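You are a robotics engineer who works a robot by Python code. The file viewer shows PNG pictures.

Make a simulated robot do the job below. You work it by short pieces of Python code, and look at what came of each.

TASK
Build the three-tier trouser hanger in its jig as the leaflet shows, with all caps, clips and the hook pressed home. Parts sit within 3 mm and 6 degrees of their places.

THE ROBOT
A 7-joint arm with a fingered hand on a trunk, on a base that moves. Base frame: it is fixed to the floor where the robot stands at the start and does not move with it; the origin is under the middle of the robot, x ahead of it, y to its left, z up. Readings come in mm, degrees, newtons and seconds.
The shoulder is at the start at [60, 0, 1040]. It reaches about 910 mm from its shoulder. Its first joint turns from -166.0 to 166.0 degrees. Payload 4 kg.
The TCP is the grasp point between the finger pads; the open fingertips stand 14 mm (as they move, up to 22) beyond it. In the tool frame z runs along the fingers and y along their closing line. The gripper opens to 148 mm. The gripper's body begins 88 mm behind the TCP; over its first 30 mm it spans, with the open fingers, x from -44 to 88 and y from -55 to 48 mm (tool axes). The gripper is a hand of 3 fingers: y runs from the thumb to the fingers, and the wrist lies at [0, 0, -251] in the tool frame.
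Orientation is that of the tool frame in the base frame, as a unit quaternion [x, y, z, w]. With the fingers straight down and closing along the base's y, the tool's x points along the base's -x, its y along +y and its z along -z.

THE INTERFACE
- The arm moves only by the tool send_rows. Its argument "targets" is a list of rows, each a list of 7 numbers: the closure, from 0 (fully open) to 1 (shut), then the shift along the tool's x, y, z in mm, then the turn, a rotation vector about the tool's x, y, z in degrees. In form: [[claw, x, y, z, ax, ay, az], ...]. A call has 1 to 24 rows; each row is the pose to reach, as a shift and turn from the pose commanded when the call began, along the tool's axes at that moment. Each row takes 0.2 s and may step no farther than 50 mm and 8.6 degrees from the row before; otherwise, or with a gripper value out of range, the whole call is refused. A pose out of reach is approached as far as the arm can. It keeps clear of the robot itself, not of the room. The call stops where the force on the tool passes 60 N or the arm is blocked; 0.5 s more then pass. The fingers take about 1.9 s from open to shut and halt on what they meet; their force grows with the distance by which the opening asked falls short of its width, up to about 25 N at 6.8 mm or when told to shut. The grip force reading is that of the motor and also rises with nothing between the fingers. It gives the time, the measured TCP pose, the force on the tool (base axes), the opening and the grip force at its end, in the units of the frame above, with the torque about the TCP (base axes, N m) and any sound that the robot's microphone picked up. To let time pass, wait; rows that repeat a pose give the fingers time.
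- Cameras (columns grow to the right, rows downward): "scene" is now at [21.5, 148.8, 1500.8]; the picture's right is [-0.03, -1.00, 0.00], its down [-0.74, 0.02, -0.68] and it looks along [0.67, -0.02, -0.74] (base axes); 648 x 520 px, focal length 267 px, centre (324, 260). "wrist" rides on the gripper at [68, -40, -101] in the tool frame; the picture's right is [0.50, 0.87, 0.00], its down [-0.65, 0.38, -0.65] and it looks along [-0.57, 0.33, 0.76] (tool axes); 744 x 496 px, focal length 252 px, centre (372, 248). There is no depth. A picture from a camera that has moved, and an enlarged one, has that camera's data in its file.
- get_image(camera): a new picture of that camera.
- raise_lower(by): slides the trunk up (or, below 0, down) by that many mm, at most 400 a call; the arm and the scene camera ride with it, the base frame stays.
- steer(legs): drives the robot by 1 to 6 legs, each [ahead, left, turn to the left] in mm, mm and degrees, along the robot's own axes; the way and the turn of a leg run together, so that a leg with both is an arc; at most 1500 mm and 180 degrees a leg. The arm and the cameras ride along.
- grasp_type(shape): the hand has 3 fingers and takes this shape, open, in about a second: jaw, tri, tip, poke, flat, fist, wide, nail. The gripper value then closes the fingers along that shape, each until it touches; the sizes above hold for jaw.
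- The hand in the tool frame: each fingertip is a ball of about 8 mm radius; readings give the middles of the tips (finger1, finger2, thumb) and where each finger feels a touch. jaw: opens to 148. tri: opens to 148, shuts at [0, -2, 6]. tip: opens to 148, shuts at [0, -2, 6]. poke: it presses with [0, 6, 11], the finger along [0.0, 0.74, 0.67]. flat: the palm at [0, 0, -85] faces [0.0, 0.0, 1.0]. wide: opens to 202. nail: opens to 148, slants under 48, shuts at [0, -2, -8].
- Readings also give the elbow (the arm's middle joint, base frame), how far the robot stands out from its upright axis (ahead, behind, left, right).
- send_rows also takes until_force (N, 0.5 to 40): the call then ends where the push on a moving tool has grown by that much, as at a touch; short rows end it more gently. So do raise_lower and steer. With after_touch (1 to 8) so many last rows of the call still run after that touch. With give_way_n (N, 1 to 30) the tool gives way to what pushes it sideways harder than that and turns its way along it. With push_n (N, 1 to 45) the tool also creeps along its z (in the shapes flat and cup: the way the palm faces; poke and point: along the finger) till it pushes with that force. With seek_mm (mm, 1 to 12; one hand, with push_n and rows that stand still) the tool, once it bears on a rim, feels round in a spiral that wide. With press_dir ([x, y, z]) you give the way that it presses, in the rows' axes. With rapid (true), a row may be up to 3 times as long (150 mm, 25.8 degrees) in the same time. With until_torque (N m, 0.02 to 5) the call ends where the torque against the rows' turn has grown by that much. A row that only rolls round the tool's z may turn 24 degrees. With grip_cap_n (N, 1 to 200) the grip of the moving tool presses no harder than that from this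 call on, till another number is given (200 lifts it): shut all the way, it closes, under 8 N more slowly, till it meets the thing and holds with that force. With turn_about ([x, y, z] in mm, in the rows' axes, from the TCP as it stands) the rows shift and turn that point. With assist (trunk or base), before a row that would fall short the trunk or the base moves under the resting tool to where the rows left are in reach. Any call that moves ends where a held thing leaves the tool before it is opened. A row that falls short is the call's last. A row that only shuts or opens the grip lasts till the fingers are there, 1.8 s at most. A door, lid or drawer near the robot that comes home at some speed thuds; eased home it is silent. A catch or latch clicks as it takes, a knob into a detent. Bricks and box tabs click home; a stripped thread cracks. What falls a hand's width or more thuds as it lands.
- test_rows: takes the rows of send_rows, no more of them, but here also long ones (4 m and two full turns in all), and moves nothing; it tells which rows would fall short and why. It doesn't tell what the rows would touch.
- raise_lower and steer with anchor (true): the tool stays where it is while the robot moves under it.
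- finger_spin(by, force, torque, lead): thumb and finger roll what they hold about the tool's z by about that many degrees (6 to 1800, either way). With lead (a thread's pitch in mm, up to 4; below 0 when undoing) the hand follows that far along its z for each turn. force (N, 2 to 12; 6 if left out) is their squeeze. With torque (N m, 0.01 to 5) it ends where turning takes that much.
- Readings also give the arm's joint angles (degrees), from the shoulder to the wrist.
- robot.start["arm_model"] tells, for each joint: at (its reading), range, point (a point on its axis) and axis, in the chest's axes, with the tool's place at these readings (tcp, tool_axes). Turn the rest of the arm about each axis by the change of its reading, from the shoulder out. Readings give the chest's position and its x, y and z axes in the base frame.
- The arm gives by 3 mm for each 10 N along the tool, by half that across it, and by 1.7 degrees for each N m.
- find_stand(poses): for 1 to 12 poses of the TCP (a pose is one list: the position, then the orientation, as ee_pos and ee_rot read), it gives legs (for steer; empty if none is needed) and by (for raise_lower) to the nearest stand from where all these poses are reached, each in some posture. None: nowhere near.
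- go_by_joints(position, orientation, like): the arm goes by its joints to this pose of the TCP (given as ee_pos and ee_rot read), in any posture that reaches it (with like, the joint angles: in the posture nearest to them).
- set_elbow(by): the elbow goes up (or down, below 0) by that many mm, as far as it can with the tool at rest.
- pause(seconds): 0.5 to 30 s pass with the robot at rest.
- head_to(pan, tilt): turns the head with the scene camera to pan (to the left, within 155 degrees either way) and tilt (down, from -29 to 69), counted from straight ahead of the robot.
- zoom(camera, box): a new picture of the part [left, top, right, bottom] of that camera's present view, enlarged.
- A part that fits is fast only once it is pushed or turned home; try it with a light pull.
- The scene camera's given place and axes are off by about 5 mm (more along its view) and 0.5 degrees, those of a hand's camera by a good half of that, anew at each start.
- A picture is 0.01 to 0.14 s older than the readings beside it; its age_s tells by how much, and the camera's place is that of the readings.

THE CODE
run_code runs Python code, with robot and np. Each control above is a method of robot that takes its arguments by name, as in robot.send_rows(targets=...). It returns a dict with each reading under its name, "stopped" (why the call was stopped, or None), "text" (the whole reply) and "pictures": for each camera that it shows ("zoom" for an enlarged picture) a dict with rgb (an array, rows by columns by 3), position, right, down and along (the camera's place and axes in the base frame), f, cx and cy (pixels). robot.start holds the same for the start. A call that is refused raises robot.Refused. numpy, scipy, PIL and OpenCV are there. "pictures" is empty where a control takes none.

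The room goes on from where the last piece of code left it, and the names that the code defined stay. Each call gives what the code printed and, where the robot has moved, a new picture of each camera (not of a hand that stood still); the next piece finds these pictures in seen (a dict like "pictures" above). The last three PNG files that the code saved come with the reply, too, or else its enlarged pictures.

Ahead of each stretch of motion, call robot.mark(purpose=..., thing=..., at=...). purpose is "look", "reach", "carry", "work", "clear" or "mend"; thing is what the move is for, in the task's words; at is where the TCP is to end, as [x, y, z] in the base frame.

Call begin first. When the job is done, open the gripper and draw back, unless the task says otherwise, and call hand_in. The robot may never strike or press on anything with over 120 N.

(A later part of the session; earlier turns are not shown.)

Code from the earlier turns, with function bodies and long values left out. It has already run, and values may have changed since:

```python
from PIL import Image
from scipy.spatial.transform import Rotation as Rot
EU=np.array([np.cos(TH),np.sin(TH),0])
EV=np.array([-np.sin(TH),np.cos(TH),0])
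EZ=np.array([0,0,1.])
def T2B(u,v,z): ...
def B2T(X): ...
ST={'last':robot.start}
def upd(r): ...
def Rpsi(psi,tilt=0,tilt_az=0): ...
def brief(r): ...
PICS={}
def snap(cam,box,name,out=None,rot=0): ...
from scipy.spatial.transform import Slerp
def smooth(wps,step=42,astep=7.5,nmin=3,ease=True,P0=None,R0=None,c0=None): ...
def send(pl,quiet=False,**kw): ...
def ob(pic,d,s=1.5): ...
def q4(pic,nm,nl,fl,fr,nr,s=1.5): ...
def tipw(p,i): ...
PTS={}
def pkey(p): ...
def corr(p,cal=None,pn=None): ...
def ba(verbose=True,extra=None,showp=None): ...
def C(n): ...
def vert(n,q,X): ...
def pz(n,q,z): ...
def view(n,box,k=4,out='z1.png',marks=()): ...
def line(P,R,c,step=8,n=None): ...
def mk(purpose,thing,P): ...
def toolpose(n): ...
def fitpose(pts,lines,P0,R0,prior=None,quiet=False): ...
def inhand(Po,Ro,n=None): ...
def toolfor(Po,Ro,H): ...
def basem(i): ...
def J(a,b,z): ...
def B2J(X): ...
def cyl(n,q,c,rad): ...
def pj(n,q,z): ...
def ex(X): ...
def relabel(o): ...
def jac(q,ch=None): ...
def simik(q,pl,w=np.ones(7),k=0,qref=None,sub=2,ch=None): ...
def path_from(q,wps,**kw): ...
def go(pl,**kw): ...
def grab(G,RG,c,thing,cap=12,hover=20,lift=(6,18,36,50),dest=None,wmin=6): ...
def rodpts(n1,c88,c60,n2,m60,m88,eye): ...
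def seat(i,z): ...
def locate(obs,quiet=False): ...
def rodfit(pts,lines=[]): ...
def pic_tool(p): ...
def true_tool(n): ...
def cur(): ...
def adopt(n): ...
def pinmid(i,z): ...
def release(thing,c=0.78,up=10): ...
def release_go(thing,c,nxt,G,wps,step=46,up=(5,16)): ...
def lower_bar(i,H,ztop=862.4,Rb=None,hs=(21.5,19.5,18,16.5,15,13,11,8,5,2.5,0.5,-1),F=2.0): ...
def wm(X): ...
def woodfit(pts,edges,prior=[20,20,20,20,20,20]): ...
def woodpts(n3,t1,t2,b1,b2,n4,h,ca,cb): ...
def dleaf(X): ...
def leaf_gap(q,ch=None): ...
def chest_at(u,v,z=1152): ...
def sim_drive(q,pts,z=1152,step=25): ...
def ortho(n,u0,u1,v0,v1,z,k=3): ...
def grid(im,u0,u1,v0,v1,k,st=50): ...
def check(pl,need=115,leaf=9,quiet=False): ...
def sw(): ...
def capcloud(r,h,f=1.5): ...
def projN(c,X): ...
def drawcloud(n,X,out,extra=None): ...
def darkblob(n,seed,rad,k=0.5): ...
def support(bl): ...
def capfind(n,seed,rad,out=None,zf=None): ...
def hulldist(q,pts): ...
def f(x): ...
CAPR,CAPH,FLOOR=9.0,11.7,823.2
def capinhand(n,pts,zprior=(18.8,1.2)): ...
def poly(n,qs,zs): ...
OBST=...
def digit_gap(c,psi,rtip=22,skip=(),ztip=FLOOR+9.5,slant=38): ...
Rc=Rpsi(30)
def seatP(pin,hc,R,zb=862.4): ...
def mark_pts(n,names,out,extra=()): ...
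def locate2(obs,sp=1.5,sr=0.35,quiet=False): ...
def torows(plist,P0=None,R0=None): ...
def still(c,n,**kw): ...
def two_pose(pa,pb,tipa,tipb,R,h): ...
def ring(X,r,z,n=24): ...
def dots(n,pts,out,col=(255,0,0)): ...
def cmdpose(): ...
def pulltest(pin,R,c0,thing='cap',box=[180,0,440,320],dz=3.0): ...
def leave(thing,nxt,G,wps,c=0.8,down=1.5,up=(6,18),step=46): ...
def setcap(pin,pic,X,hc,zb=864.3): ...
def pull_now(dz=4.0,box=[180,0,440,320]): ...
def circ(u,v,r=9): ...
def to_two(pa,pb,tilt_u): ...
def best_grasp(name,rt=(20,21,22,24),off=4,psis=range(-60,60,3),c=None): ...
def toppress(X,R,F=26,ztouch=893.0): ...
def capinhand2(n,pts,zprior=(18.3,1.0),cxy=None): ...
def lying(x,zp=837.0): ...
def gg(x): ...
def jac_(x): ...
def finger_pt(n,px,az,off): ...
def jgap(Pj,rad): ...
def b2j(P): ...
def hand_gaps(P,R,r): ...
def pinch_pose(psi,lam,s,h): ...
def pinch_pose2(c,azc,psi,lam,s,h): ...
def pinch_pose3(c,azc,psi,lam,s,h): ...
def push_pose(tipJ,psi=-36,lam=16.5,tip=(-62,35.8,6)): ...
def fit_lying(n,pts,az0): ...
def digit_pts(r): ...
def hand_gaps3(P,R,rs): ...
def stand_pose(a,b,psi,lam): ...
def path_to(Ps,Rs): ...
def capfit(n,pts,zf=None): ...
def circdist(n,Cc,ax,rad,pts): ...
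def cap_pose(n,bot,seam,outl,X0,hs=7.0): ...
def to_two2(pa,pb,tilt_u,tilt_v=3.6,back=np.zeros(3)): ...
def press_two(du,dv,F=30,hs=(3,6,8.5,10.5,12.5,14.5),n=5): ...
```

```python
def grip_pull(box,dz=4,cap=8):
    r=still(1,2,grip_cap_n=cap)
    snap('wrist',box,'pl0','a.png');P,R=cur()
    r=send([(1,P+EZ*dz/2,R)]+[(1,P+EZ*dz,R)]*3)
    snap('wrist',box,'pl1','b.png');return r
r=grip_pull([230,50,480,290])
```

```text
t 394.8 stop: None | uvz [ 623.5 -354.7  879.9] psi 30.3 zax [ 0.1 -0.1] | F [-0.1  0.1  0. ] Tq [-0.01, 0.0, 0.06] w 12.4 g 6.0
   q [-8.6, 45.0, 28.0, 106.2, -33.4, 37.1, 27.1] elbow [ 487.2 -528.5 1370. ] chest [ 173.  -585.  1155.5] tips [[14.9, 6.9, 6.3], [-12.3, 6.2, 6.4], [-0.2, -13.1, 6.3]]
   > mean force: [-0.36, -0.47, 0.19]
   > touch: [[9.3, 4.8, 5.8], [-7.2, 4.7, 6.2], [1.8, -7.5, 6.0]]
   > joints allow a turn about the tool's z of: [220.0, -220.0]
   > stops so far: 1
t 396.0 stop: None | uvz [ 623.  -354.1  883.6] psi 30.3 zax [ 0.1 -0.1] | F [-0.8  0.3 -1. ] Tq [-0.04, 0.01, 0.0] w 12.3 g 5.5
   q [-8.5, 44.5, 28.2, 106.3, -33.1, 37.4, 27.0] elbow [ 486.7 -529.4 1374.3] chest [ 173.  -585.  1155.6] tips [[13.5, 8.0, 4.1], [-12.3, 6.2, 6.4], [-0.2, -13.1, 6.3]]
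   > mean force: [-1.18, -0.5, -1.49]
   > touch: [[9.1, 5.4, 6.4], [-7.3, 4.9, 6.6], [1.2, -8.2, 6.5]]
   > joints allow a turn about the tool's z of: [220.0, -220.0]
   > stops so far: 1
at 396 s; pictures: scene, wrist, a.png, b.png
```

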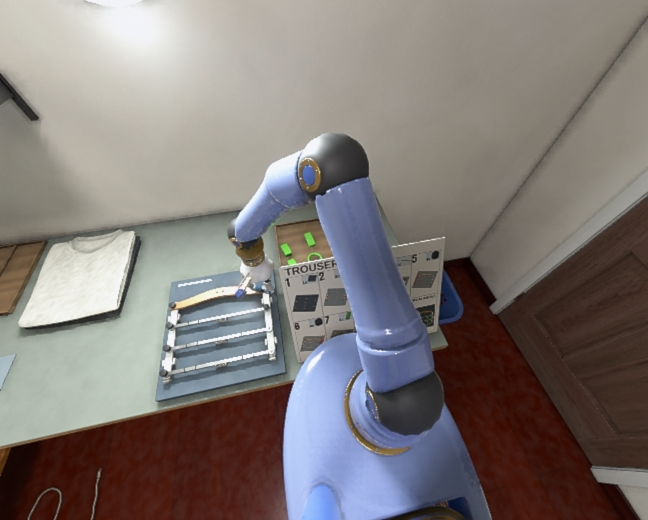

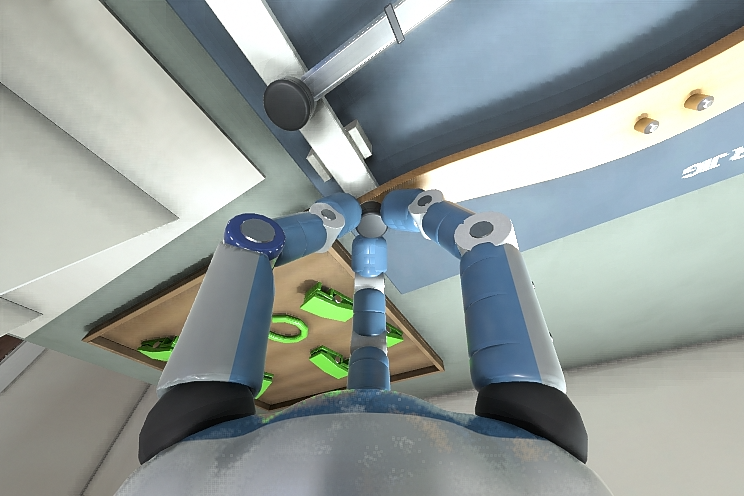

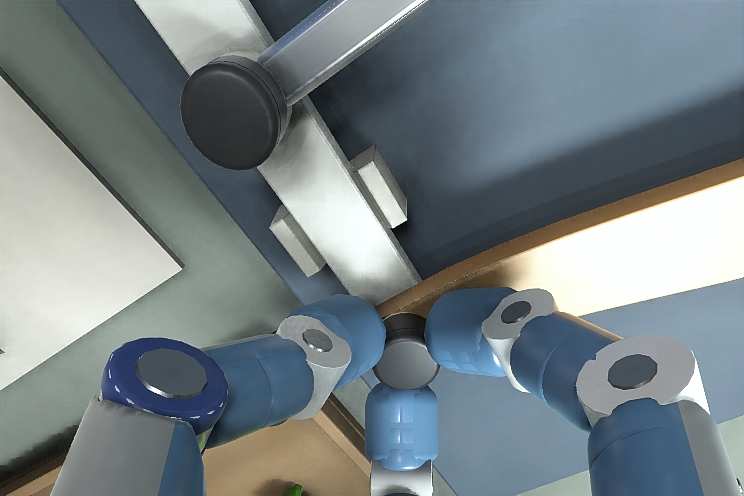

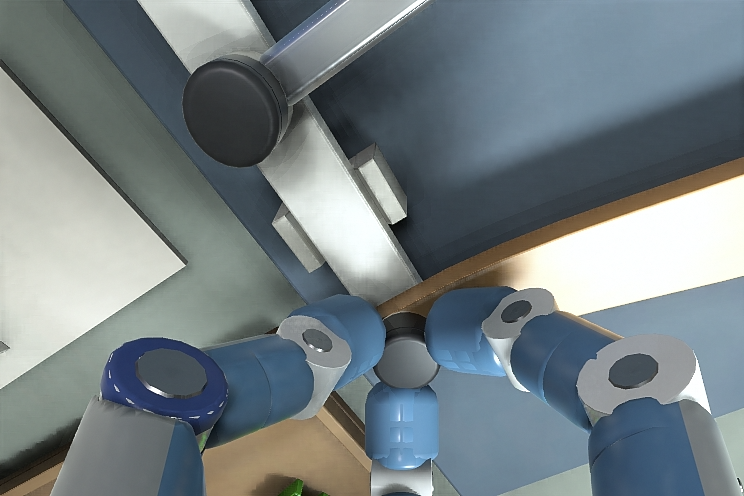

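```python
Y7b=capfit('c7_v3',[(372,248)],FLOOR) if False else None
Image.fromarray(np.asarray(PICS['c7_v3']['rgb']).astype(np.uint8)).save('a.png')
OBST['rimL']=(np.array([[620,-403.5],[920,-401],[920,-409],[620,-411.4]]),831.5);OBST['rimN']=(np.array([[620.5,-403.5],[628.6,-403.5],[631.5,-747],[623.5,-747]]),831.5)
def dgap(c,psi,rtip=22,skip=()): return digit_gap(np.array(c,float),psi,rtip,skip,ztip=FLOOR+9.3,slant=46)
res=[]
for u in np.arange(648,668,2.):
    for v in np.arange(-452,-428,2.):
        for ps in range(60,96,5):
            g,k=dgap((u,v),ps,21.5);res.append((round(float(g)-0.08*np.hypot(u-641,v+424),1),float(g),k,float(u),float(v),ps))
print(sorted(res,reverse=True)[:6])
res=[]
for u in np.arange(790,890,4.):
    for v in np.arange(-724,-670,3.):
        for ps in range(-60,60,10):
            g,k=dgap((u,v),ps,21.5,skip=('c5',));res.append((round(min(float(g),5)-0.08*np.hypot(u-824,v+720),1),float(g),k,float(u),float(v),ps))
print(sorted(res,reverse=True)[:6])
```

```text
[(np.float64(2.8), 5.1, 'rimN', 666.0, -438.0, 90), (np.float64(2.0), 4.4, 'k2', 666.0, -440.0, 90), (np.float64(1.7), 4.1, 'rimN', 666.0, -440.0, 95), (np.float64(1.6), 4.1, 'rimN', 666.0, -442.0, 95), (np.float64(1.6), 3.9, 'rimL', 666.0, -438.0, 95), (np.float64(1.4), 3.6, 'rimL', 664.0, -438.0, 85)]
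[(np.float64(2.1), 6.9, 'rimR', 858.0, -706.0, 20), (np.float64(2.1), 5.8, 'k4', 854.0, -700.0, 20), (np.float64(2.0), 8.5, 'k4', 858.0, -703.0, 20), (np.float64(2.0), 5.0, 'k4', 858.0, -703.0, 30), (np.float64(1.9), 5.4, 'rimR', 862.0, -712.0, 30), (np.float64(1.9), 4.7, 'k4', 854.0, -703.0, 20)]
at 396 s; pictures: a.png
```

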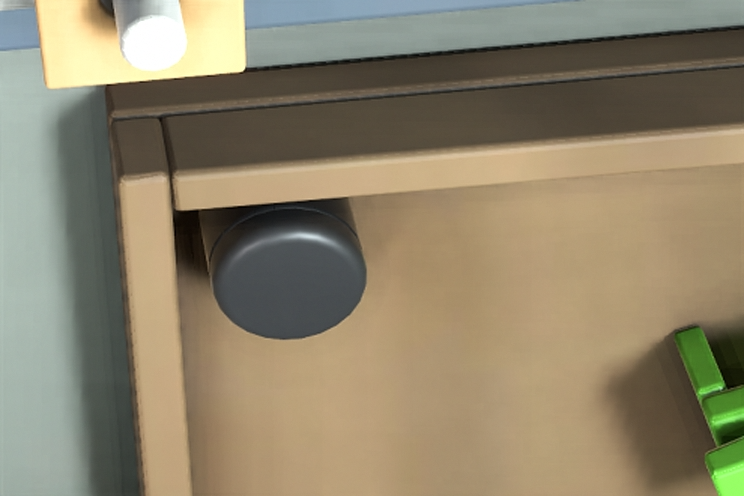

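```python
Y7b=capfit('c7_v3',[(210,270),(225,310),(260,335),(290,339),(330,328),(360,297),(367,270),(350,200),(200,213)])
print([pz('c7_v3',p_,831.5) for p_ in [(176,210),(744,163),(192,490)]])
def leave(thing,nxt,G,wps,c=0.8,down=1.5,up=(6,18),step=46):
    """set down after a pull test, open at rest, rise and flow on"""
    P,R=cur();mk('clear',thing,P+EZ*up[-1])
    pre=[(c,P-EZ*down,R)]+[(c,P+EZ*h,R) for h in up]
    rest=smooth(wps,step=step,P0=pre[-1][1],R0=R,c0=c)
    assert check(pre+rest)
    if down: send([(1,P-EZ*down,R)],quiet=True)
    r=upd(robot.send_rows(targets=[[c,0,0,0,0,0,0]]));ST['c']=c
    if 'touch:' in r['text']: r=upd(robot.send_rows(targets=[[c,0,0,0,0,0,0]]*2))
    r=send(pre[1:],quiet=True)
    if r['stopped']: brief(r);return r
    mk('reach',nxt,G)
    return go(smooth(wps,step=step))
G=T2B(641.3,-423.6,849);RG=Rpsi(75)
wps=[(0.84,T2B(632,-385,906),Rpsi(50)),(0.89,G+EZ*30,RG)]
r=leave('cap','cap',G,wps,down=3.5,up=(6,20),step=25)
snap('wrist',[300,140,440,280],'c7a','a.png')
```

```text
cap [ 640.  -421.2  823.2] [ 1.   1.4 -0.3 -1.1 -0.3  1.8  0.9  0.7  0.9]
[array([ 627.5, -411.5,  831.5]), array([ 691.9, -411. ,  831.5]), array([ 627.5, -457.8,  831.5])]
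rows 11 leaf gaps [176.  50.  41.  21.  81.] end swivel -26 end q [  8.  47.  37. 109. -45.  39. -18.] margins [155.  71. 110.  38. 119.  74. 145.] OK
rows 8 leaf gaps [176.  49.  40.  20.  81.] end swivel -26 end q [  8.  47.  37. 110. -45.  39. -18.] margins [156.  71. 110.  37. 119.  74. 150.] OK
t 400.8 stop: None | uvz [ 641.1 -424.2  880.3] psi 74.9 zax [-0.1 -0.3] | F [0.1 0.4 0.2] Tq [0.04, 0.01, 0.03] w 15.2 g 0.0
   q [7.2, 46.5, 36.5, 109.7, -43.6, 38.9, -18.2] elbow [ 496.3 -594.1 1365.9] chest [ 173.1 -585.1 1155.6] tips [[12.7, 8.2, 4.7], [-13.2, 8.0, 5.6], [0.6, -15.9, 6.5]]
   > joints allow a turn about the tool's z of: [280.0, -170.0]
   > stops so far: 1
   swivel -26 leaf gaps [177.  49.  43.  34. 116.]
at 401 s; pictures: scene, wrist, a.png
```

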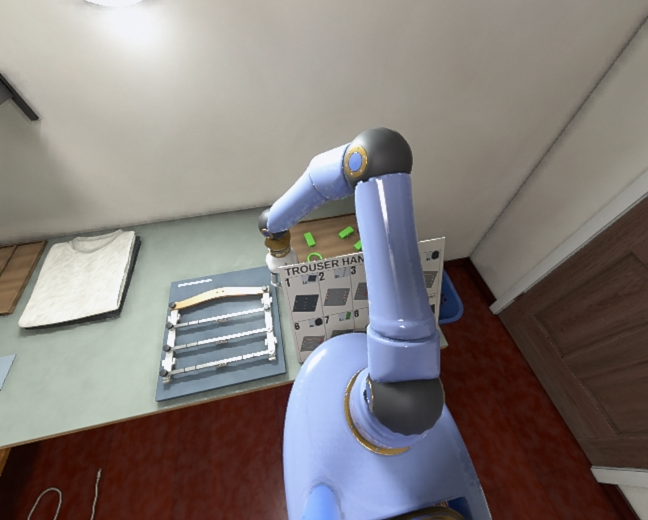

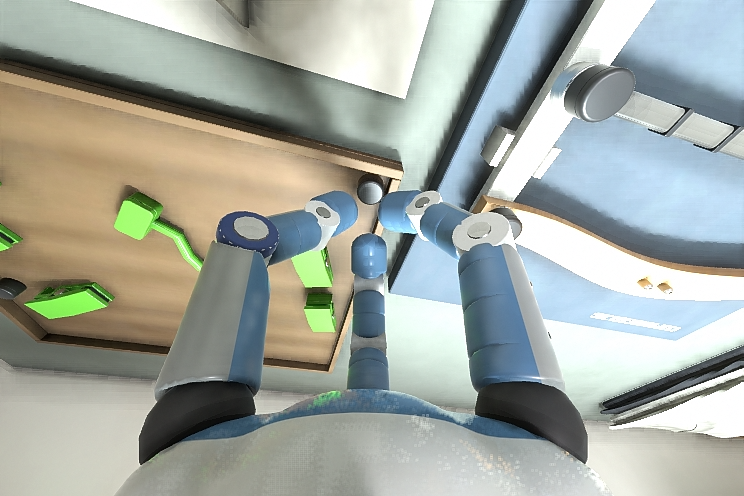

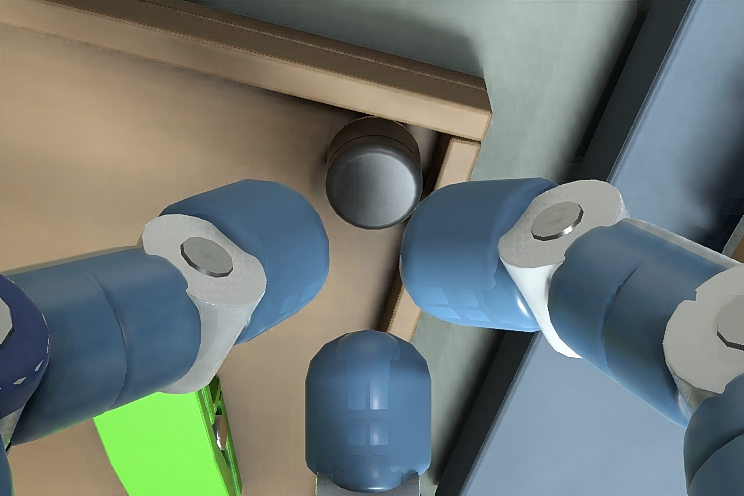

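```python
Y=capfit('c7a',[(374,116),(346,126),(402,126),(325,180),(423,180),(374,229),(338,214),(408,216)])
adopt('c7a');P,R=cur();G=Y+EU*0.4-EV*0.4;G[2]=846
r=send([(0.89,G+EZ*h,R) for h in (26,18,11,7,4.5,2.5,0.5,-1)],until_force=2)
snap('wrist',[320,165,440,265],'c7b','a.png');P,R=true_tool('c7b');print(B2T(P))
```

```text
cap [ 639.9 -423.3  823.2] [-0.1  1.1  1.2 -0.2 -0.3  0.9  0.6  0.7]
t 402.9 stop: stopped in row 7: the force on the tool changed by as much as was asked; the commanded pose now lies on the row's line, as far along as the tool got | uvz [ 640.8 -421.4  851.5] psi 74.9 zax [ 0.  -0.4] | F [ 1.1 -0.2 -0.1] Tq [-0.01, -0.03, 0.05] w 15.8 g 0.1
   q [5.3, 50.1, 34.2, 108.8, -47.1, 36.3, -15.3] elbow [ 512.3 -589.2 1347.8] chest [ 173.1 -585.  1155.3] tips [[13.5, 9.2, 6.3], [-13.2, 8.0, 5.6], [0.6, -15.9, 6.5]]
   > joints allow a turn about the tool's z of: [280.0, -170.0]
   > stops so far: 1
   > stopped in row 7: the force on the tool changed by as much as was asked; the commanded pose now lies on the row's line, as far along as the tool got
[ 641.3 -423.2  851.5]
at 403 s; pictures: scene, wrist, a.png
```

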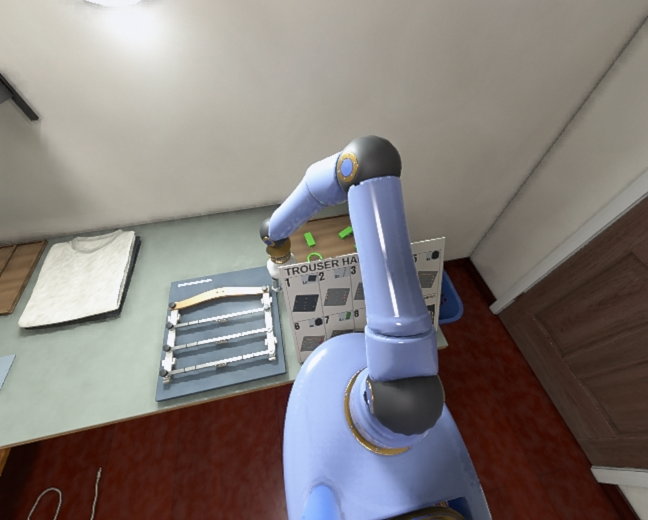

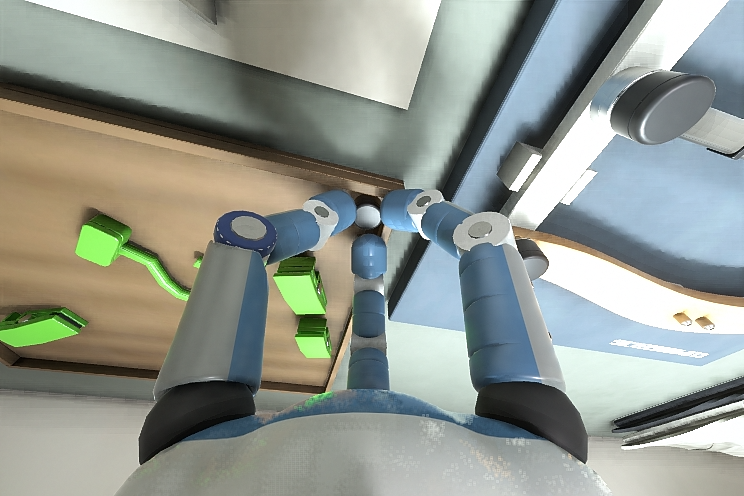

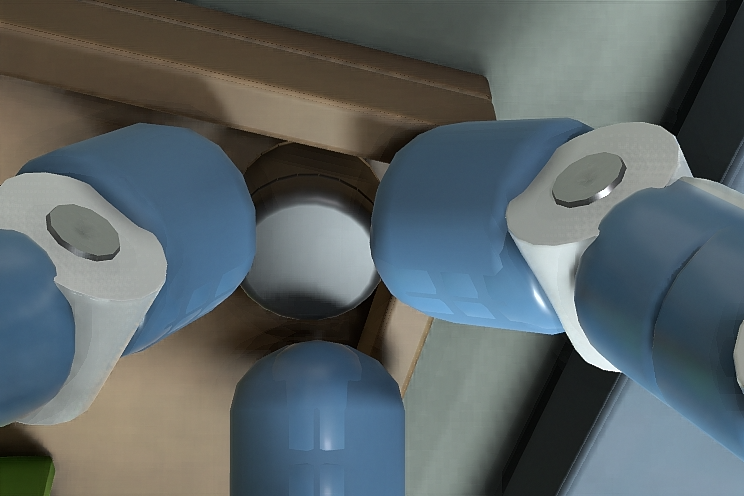

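```python
adopt('c7b');P,R=cur();T=P-EZ*2.0-EU*0.6
r=send([(0.89,T,R)],quiet=True)
r=still(1,2,grip_cap_n=4)
snap('wrist',[320,165,440,265],'c7c','a.png')
```

```text
t 404.5 stop: None | uvz [ 640.4 -421.8  852.3] psi 74.9 zax [0. 0.] | F [-0.7  1.   7.1] Tq [0.05, 0.03, -0.02] w 0.2 g 4.3
   q [5.5, 50.0, 34.3, 108.9, -47.0, 36.2, -15.4] elbow [ 510.9 -587.1 1349.9] chest [ 172.8 -584.9 1155.3] tips [[8.8, 5.4, 7.0], [-7.5, 3.7, 7.2], [0.3, -9.4, 5.3]]
   > mean force: [-0.62, 0.98, 6.15]
   > touch: [[8.7, 2.8, 15.2], [-6.3, 3.6, 14.9], [-1.2, -8.7, 15.4]]
   > joints allow a turn about the tool's z of: [280.0, -170.0]
   > stops so far: 1
at 405 s; pictures: scene, wrist, a.png
```

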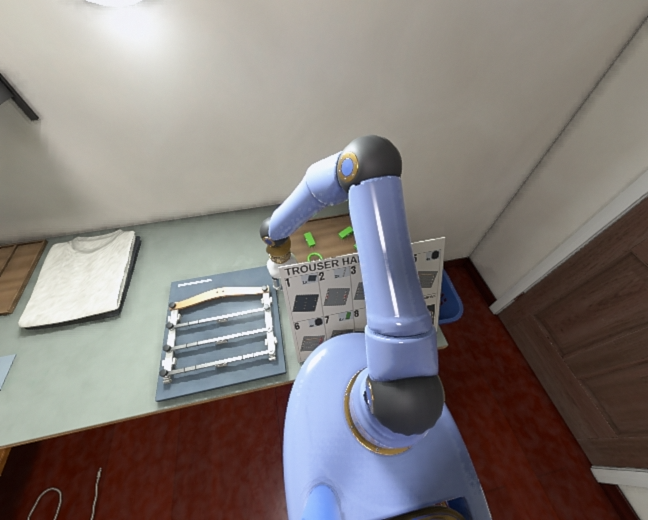

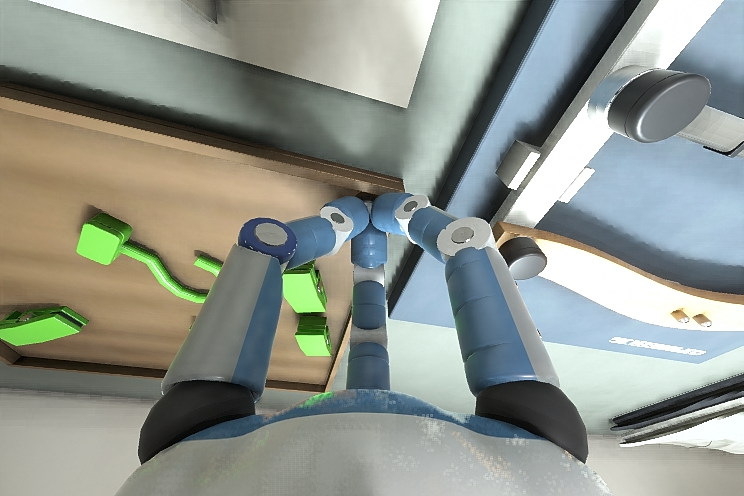

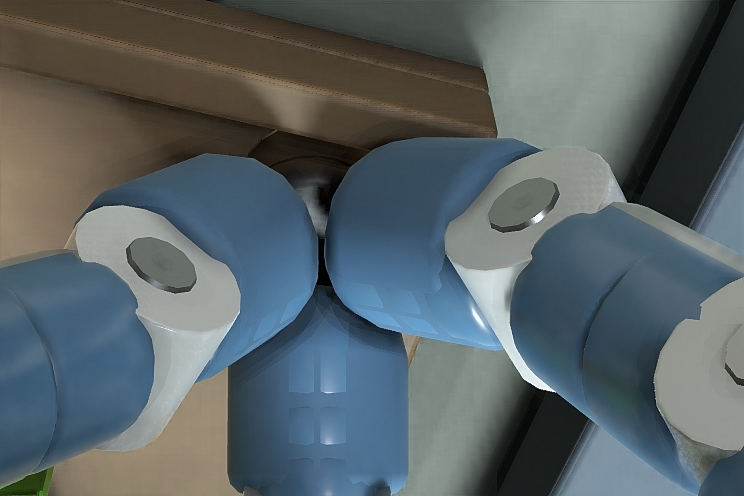

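```python
P,R=cur();d=EU*25-EV*14.5;mk('work','cap',P+d)
Rn=Rpsi(82);Sl=Slerp([0,1],Rot.from_matrix([R,Rn]))
rows=torows([(1,P+d*t,Sl(t).as_matrix()) for t in (0.0,0.08,0.22,0.4,0.6,0.8,0.94,1)],P0=P,R0=R)
r=upd(robot.send_rows(targets=rows,push_n=3));brief(r)
snap('wrist',[320,165,440,265],'c7d','a.png')
```

```text
t 406.5 stop: None | uvz [ 664.6 -435.7  852.6] psi 82.1 zax [ 0.1 -0.1] | F [-2.1  1.   2.4] Tq [0.02, 0.02, -0.02] w 0.3 g 3.9
   q [8.9, 52.4, 36.2, 105.0, -47.8, 39.1, -26.2] elbow [ 518.2 -603.9 1338.8] chest [ 172.7 -584.9 1155.3] tips [[10.1, 4.1, 6.6], [-5.2, 5.1, 7.2], [0.3, -9.4, 5.3]]
   > touch: [[9.3, 3.1, 15.3], [-4.9, 3.2, 14.3], [1.3, -8.8, 14.7]]
   > joints allow a turn about the tool's z of: [280.0, -160.0]
   > stops so far: 1
at 407 s; pictures: scene, wrist, a.png
```

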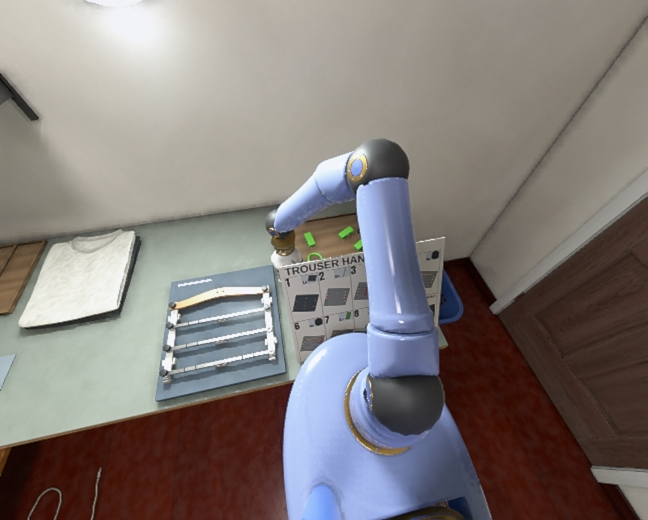

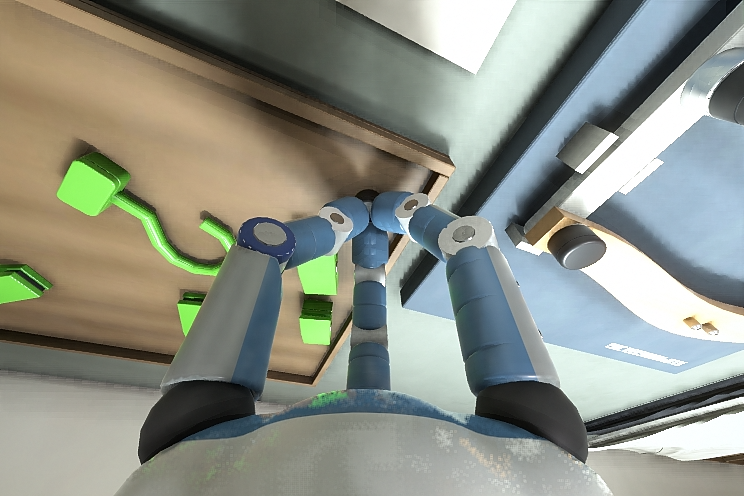

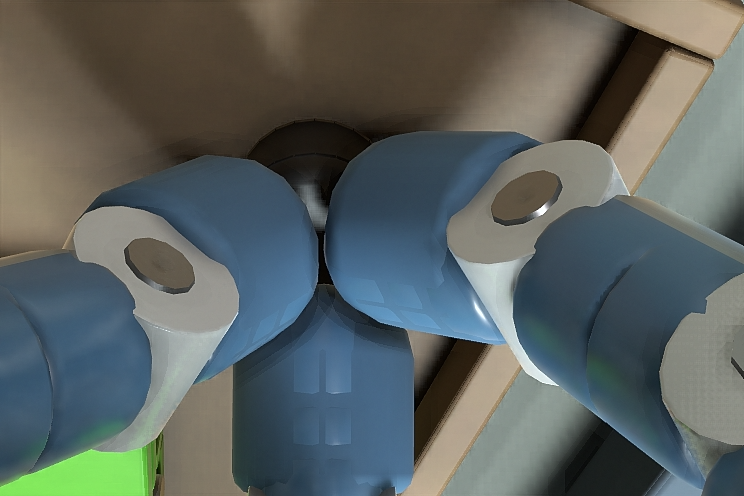

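```python
P,R=cur();RG=Rpsi(88);G=T2B(663.5,-435.5,841);mk('reach','cap',G)
r=send([(1,P+EZ*2.5,R),(0.9,G+EZ*15,Rpsi(85)),(0.81,G+EZ*15,RG),(0.81,G+EZ*15,RG)])
snap('wrist',[290,130,450,290],'c7e','a.png')
```

```text
t 407.6 stop: None | uvz [ 664.4 -436.   856.5] psi 87.9 zax [ 0.1 -0.1] | F [ 1.3 -0.3 -0.3] Tq [0.02, 0.03, -0.01] w 28.8 g 0.2
   q [9.7, 52.3, 37.5, 105.1, -48.7, 40.1, -31.1] elbow [ 515.3 -608.1 1338.6] chest [ 173.2 -584.9 1155.3] tips [[20.6, 11.0, 5.2], [-18.9, 11.4, 5.8], [-0.1, -22.9, 5.3]]
   > joints allow a turn about the tool's z of: [290.0, -150.0]
   > stops so far: 1
at 408 s; pictures: scene, wrist, a.png
```

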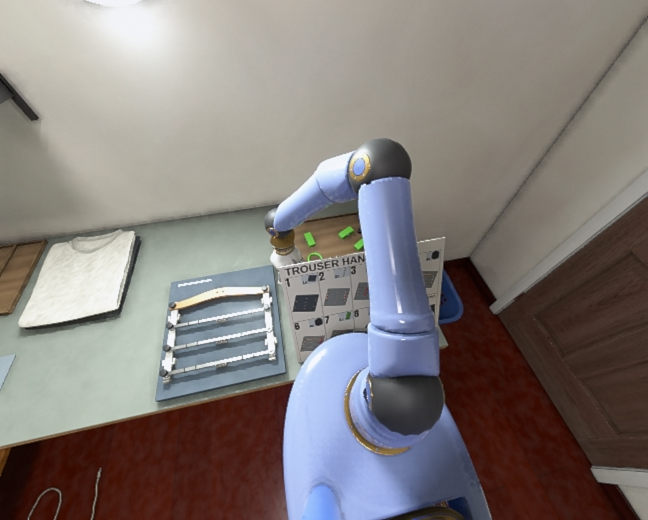

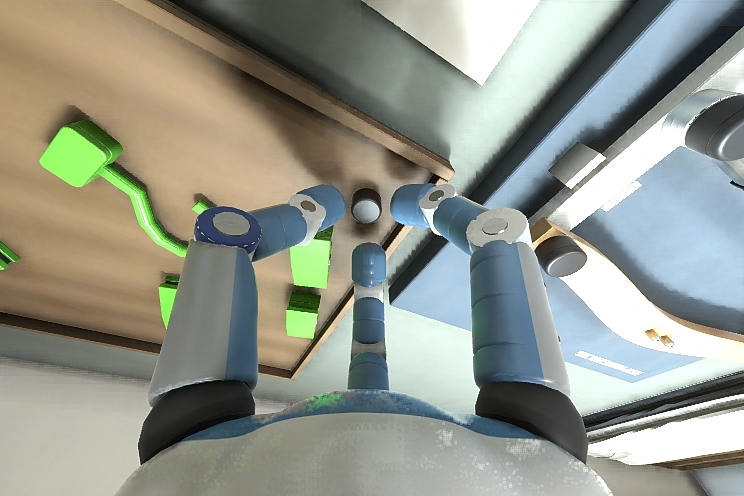

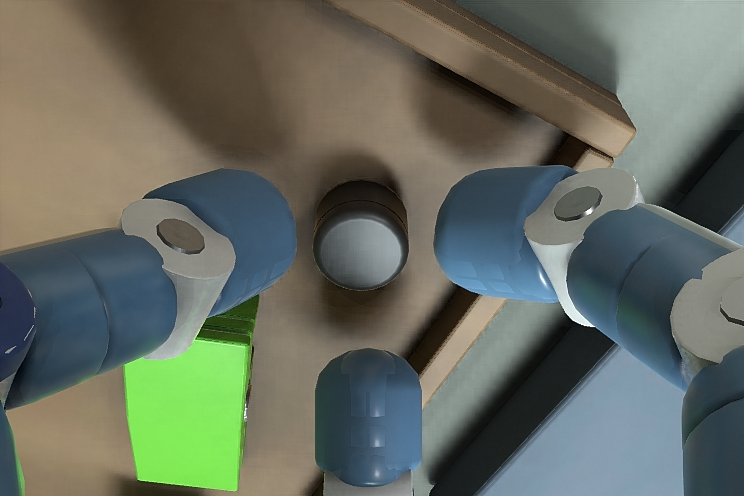

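```python
Y=capfit('c7e',[(361,180),(331,190),(391,190),(313,245),(409,245),(361,291),(326,277),(396,277)])
print('rim corner',pz('c7e',(612,158),831.5),'k2',pz('c7e',(250,346),845),pz('c7e',(137,481),834),pz('c7e',(238,491),834))
adopt('c7e');G=Y.copy();G[2]=840.8;print(dgap(B2T(G)[:2],88,22))
Pt=PTS['R1'].copy();Pt[2]=882
r=grab(G,RG,0.81,'cap',cap=10,dest=Pt,lift=(6,18,36,58))
q=snap('wrist',[320,175,420,255],'c7h','a.png')
```

```text
cap [ 663.5 -437.2  823.2] [-0.1 -0.   0.2  0.3  0.  -0.1  0.   0.2]
rim corner [ 627.5 -406.7  831.5] k2 [ 685.1 -449.2  845. ] [ 746.  -455.2  834. ] [ 738.2 -432.5  834. ]
(np.float64(3.3), 'rimN')
t 409.0 stop: stopped in row 3: the force on the tool changed by as much as was asked; the commanded pose now lies on the row's line, as far along as the tool got | uvz [ 664.8 -437.1  841.5] psi 87.9 zax [ 0.1 -0.1] | F [ 0.3  0.  -0.4] Tq [0.0, 0.0, 0.04] w 27.3 g 0.1
   q [8.8, 53.8, 36.1, 104.8, -49.8, 38.6, -30.4] elbow [ 520.4 -606.6 1330.6] chest [ 173.1 -585.  1155.3] tips [[20.6, 11.0, 5.2], [-18.9, 11.4, 5.8], [0.0, -22.2, 5.2]]
   > joints allow a turn about the tool's z of: [290.0, -150.0]
   > stops so far: 1
   > stopped in row 3: the force on the tool changed by as much as was asked; the commanded pose now lies on the row's line, as far along as the tool got
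t 410.4 stop: None | uvz [ 664.8 -436.9  842. ] psi 87.9 zax [ 0.1 -0.1] | F [0.5 1.3 0.8] Tq [0.02, -0.04, 0.0] w 14.0 g 7.2
   q [8.8, 53.8, 36.1, 104.8, -49.7, 38.7, -30.4] elbow [ 520.4 -606.6 1330.6] chest [ 173.1 -585.  1155.3] tips [[11.8, 6.6, 6.0], [-12.0, 6.8, 6.2], [0.3, -14.7, 5.5]]
   > touch: [[7.5, 4.2, 6.6], [-6.5, 4.6, 5.3], [-0.2, -9.0, 6.6]]
   > joints allow a turn about the tool's z of: [290.0, -150.0]
   > stops so far: 1
t 411.7 stop: None | uvz [ 664.8 -436.6  900.5] psi 87.9 zax [ 0.1 -0.1] | F [-0.4 -0.6  0.7] Tq [0.0, 0.0, 0.01] w 14.1 g 6.3
   q [12.5, 47.1, 41.3, 105.9, -44.0, 44.2, -34.5] elbow [ 497.3 -618.3 1362.4] chest [ 173.3 -585.  1155.3] tips [[11.8, 6.6, 6.0], [-12.0, 6.8, 6.2], [0.3, -14.7, 5.5]]
   > touch: [[8.1, 3.9, 7.4], [-6.3, 3.3, 6.2], [-0.2, -8.6, 5.9]]
   > joints allow a turn about the tool's z of: [290.0, -150.0]
   > stops so far: 1
at 412 s; pictures: scene, wrist, a.png
```

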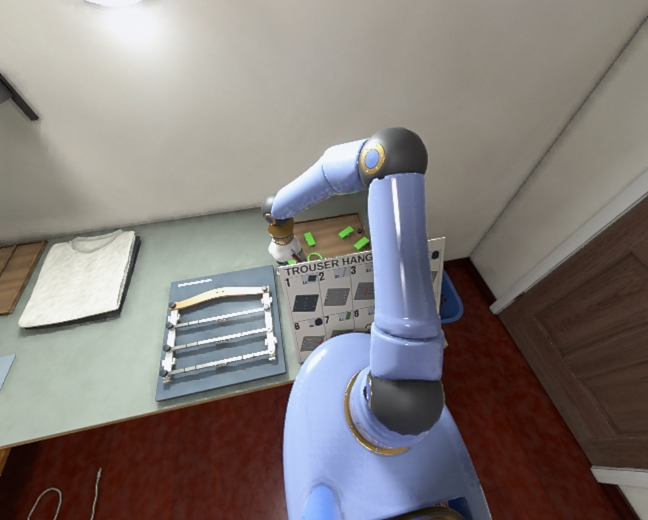

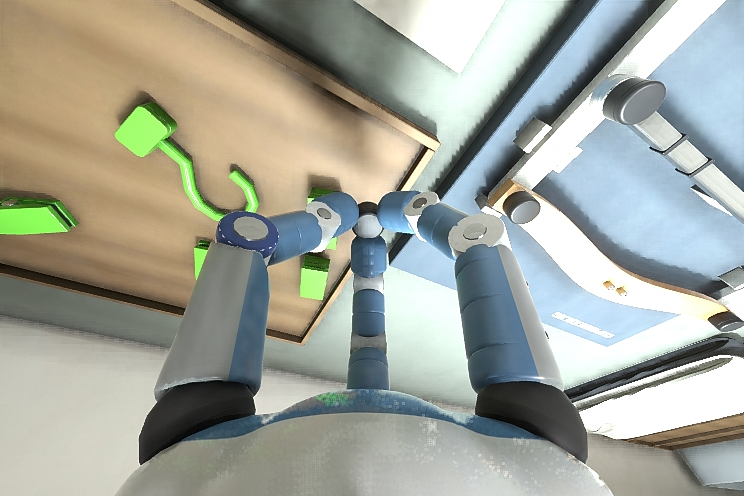

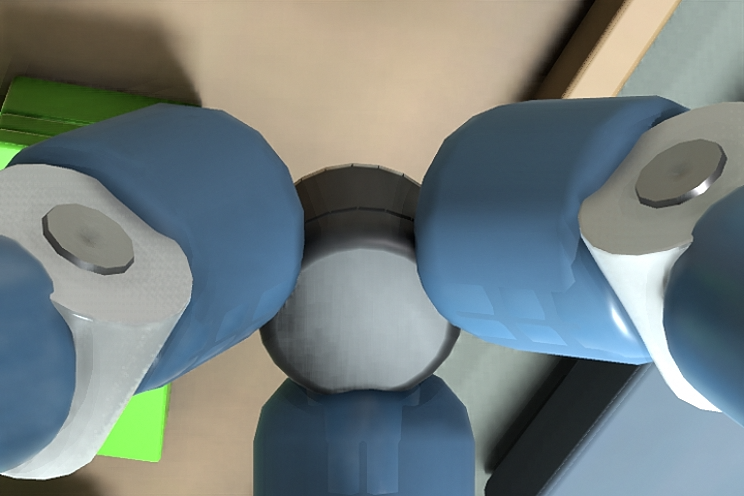

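```python
hc,Qc=capinhand2('c7h',[(295,184),(320,170),(352,163),(388,167),(421,184),(260,332),(272,360),(461,328),(450,356)],zprior=(18.6,1))
Rr=Rpsi(26,1.5,-90);PTS['R1']=J(-32.3,-139.3,869.);PTS['R0']=J(-97.4,-139.3,869.)
Pt=seatP('R1',hc,Rr,864.3);print(B2T(Pt))
mk('carry','cap',Pt)
wps=[(1,T2B(645,-365,912),Rpsi(58,0.7,-90)),(1,T2B(570,-328,914),Rpsi(33,1.5,-90)),(1,Pt+EZ*24+EV*10+EU*14,Rr),(1,Pt+EZ*18,Rr)]
r=go(smooth(wps,step=40))
snap('wrist',[320,160,420,240],'R1b');mark_pts('R1b',['R1'],'a.png',extra=[PTS['R1']-EZ*6.6])
snap('wrist',[245,55,345,135],'R1c');mark_pts('R1c',['R0'],'b.png')
```

```text
tips centre [-0.2 -0.7] bottom centre [-0.19, -0.3, 18.86] lean [ 0.5 -2.2] res [ 0.3 -0.2 -0.6 -0.3  0.7  0.9 -0.6  0.7 -0.7  0.6  0.7  0.3  0.1 -0.6]
[ 493.5 -355.6  883.1]
rows 12 leaf gaps [176.  55.  15.  35.  31.] end swivel -13 end q [-19.  31.  26. 129. -32.  28.  45.] margins [145.  71. 106.  18. 121.  70. 127.] OK
t 414.4 stop: None | uvz [ 493.9 -354.4  902.3] psi 26.2 zax [ 0.1 -1.2] | F [ 0.4  0.1 -0.1] Tq [0.01, 0.03, 0.03] w 14.0 g 7.0
   q [-18.9, 30.8, 26.2, 128.9, -31.7, 27.5, 44.9] elbow [ 416.4 -501.8 1425.4] chest [ 173.1 -585.  1155.1] tips [[12.6, 7.6, 6.3], [-12.0, 6.8, 6.2], [-0.3, -14.1, 5.7]]
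   > touch: [[8.2, 3.7, 7.4], [-7.2, 4.2, 5.9], [-0.6, -8.5, 5.9]]
   > joints allow a turn about the tool's z of: [220.0, -250.0]
   > stops so far: 1
   swivel -13 leaf gaps [227.  55.  15. 102.  31.]
R1b R1 363.8 278.3
R1b [ 493.3 -356.4  862.4] 365.4 243.3
R1c R0 337.0 311.2
at 414 s; pictures: scene, wrist, a.png, b.png
```

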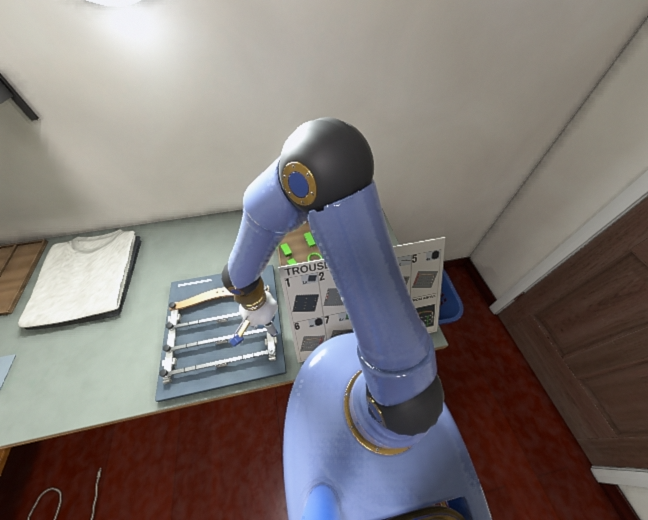

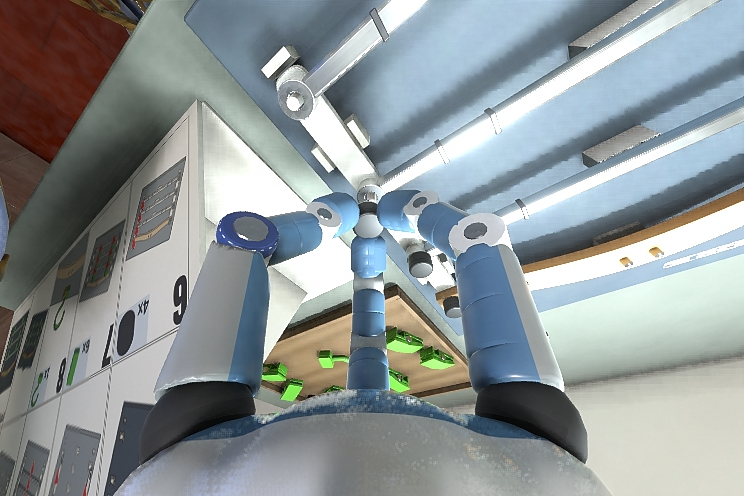

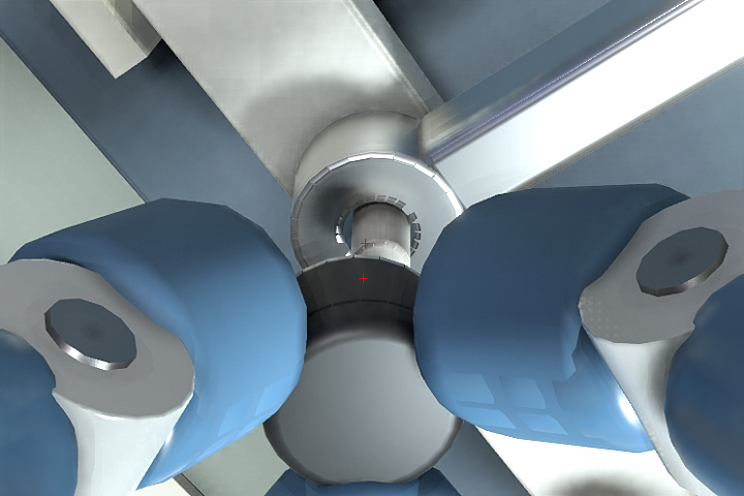

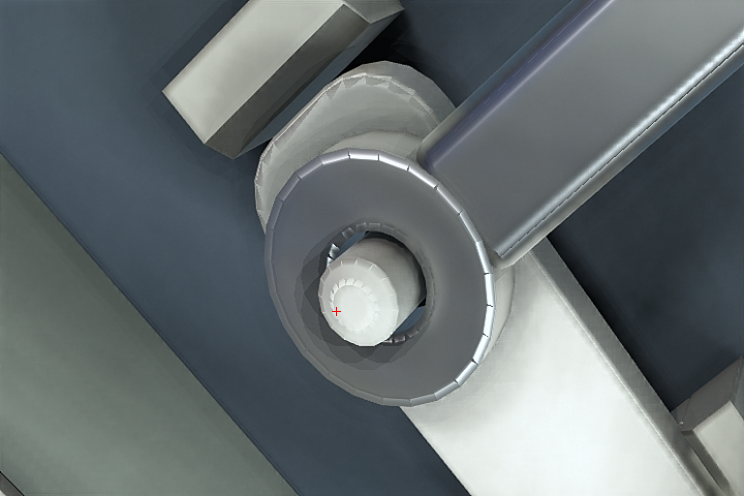

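```python
a0=pj('R1c',(353,304),869);a1=pj('R1b',(380,276),869);print(a0,a1)
hc,Qc=capinhand2('R1b',[(301,272),(325,261),(355,257),(390,260),(419,274),(263,422),(280,457),(462,420),(448,457)],zprior=(18.8,1))
adopt('R1b');P,R=cur();X=J(a1[0],a1[1],872.5);T=X-R@hc;print(B2T(P),B2T(T))
r=send([(1,(P+T)/2+(T-P)*[0.3,0.3,0],R),(1,T,R)])
snap('wrist',[245,55,345,135],'R1d');mark_pts('R1d',[],'b.png',extra=[J(a0[0],a0[1],869)])
snap('wrist',[320,160,420,240],'R1e','a.png')
```

```text
[ -97.1 -137.9  869. ] [ -31.6 -137.8  869. ]
tips centre [0.5 0.1] bottom centre [-0.26, -0.42, 19.05] lean [ 3.5 -3. ] res [-0.4 -0.5  0.5 -0.2  0.3  0.9  0.2  2.  -1.8 -0.3  0.2  0.3  0.9 -0.7]
[ 492.4 -355.1  901.1] [ 494.2 -354.1  891.5]
t 415.3 stop: None | uvz [ 493.7 -353.9  892. ] psi 26.2 zax [-0.1 -1.4] | F [0.  0.5 0.9] Tq [-0.03, 0.03, 0.01] w 14.0 g 7.5
   q [-20.1, 32.4, 24.8, 128.4, -32.9, 26.4, 45.7] elbow [ 422.3 -497.5 1422.9] chest [ 173.  -585.  1155.1] tips [[12.6, 7.6, 6.3], [-12.0, 6.8, 6.2], [-0.3, -14.1, 5.7]]
   > touch: [[7.6, 3.3, 7.3], [-7.3, 4.1, 6.1], [0.4, -9.2, 6.2]]
   > joints allow a turn about the tool's z of: [220.0, -250.0]
   > stops so far: 1
R1d [ 428.6 -355.7  869. ] 296.3 310.0
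at 415 s; pictures: scene, wrist, b.png, a.png
```

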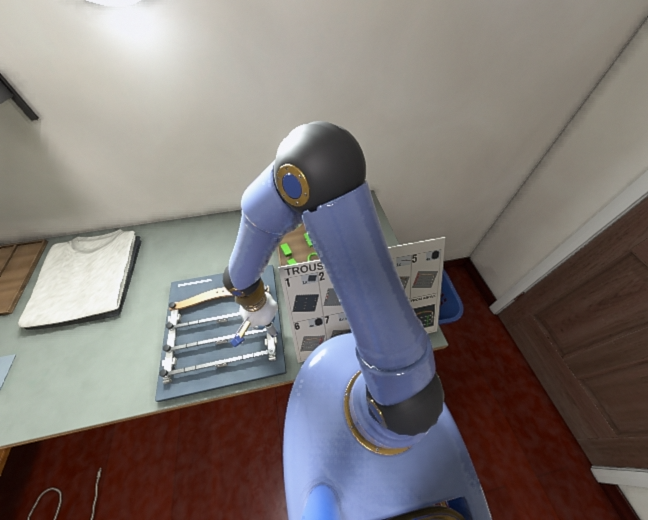

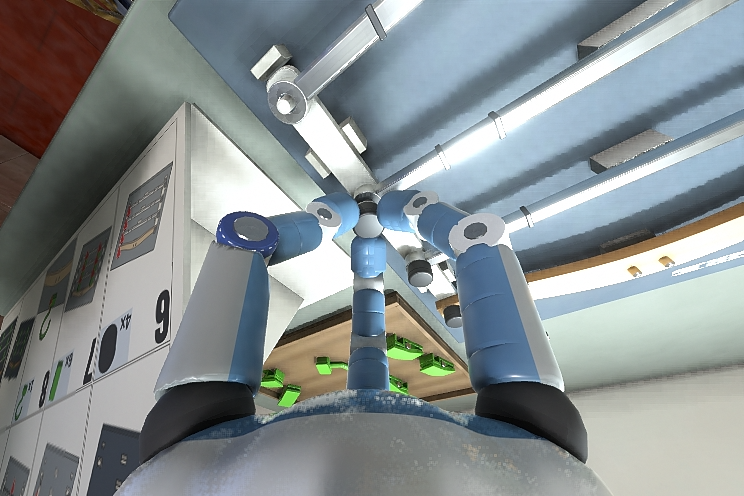

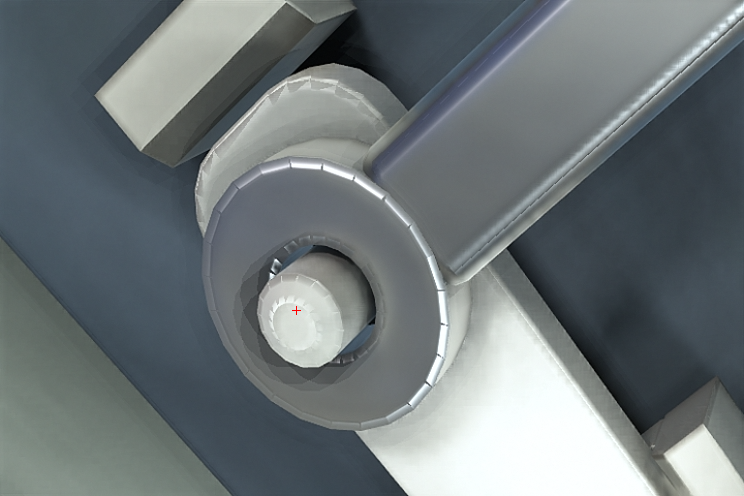

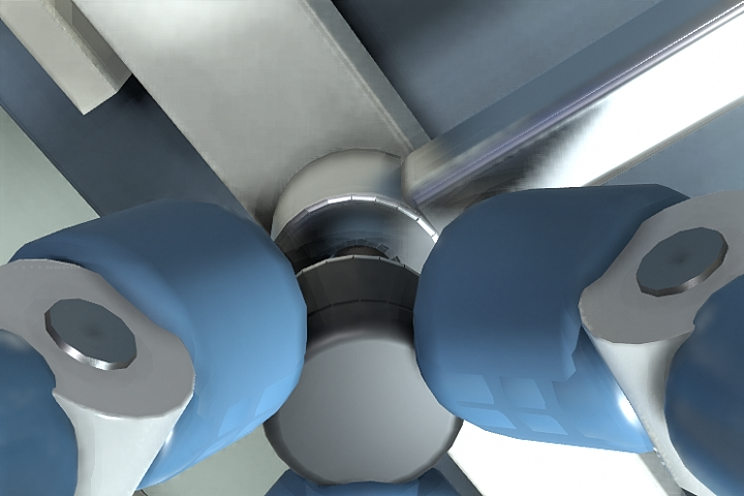

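```python
b0=pj('R1d',(291,326),869);pin=np.array(a1)+np.array(b0)-np.array(a0)
adopt('R1d');P,R=cur();print('pin',pin,'cap',B2J(P+R@hc))
def slide_on(pin,hc,zb=864.6,gain=0.8):
    P,R=cur();T=J(pin[0],pin[1],zb)-R@hc;T[:2]=P[:2]+(T[:2]-P[:2])*gain;h0=P[2]-T[2]
    return send([(1,T+EZ*h,R) for h in (7,5.5,4,2,0,-1) if h<h0-1],until_force=2.5)
r=slide_on(pin,hc)
snap('wrist',[320,160,420,240],'R1f','a.png')
```

```text
pin [ -31.2 -138.9  869. ] cap [ -31.5 -138.6  873. ]
t 416.7 stop: stopped in row 5: the force on the tool changed by as much as was asked; the commanded pose now lies on the row's line, as far along as the tool got | uvz [ 495.5 -353.2  887. ] psi 26.2 zax [-0.1 -1.4] | F [-0.4 -0.   0. ] Tq [0.0, 0.0, -0.04] w 14.5 g 8.0
   q [-20.5, 33.0, 24.2, 128.2, -33.3, 25.8, 46.0] elbow [ 426.2 -495.6 1422.1] chest [ 173.2 -584.9 1155.1] tips [[12.4, 6.8, 5.7], [-13.5, 6.1, 6.6], [-0.3, -14.1, 5.7]]
   > touch: [[7.1, 4.0, 6.3], [-8.2, 4.3, 6.1], [0.1, -8.9, 5.6]]
   > joints allow a turn about the tool's z of: [220.0, -250.0]
   > stops so far: 1
   > stopped in row 5: the force on the tool changed by as much as was asked; the commanded pose now lies on the row's line, as far along as the tool got
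at 417 s; pictures: scene, wrist, a.png
```

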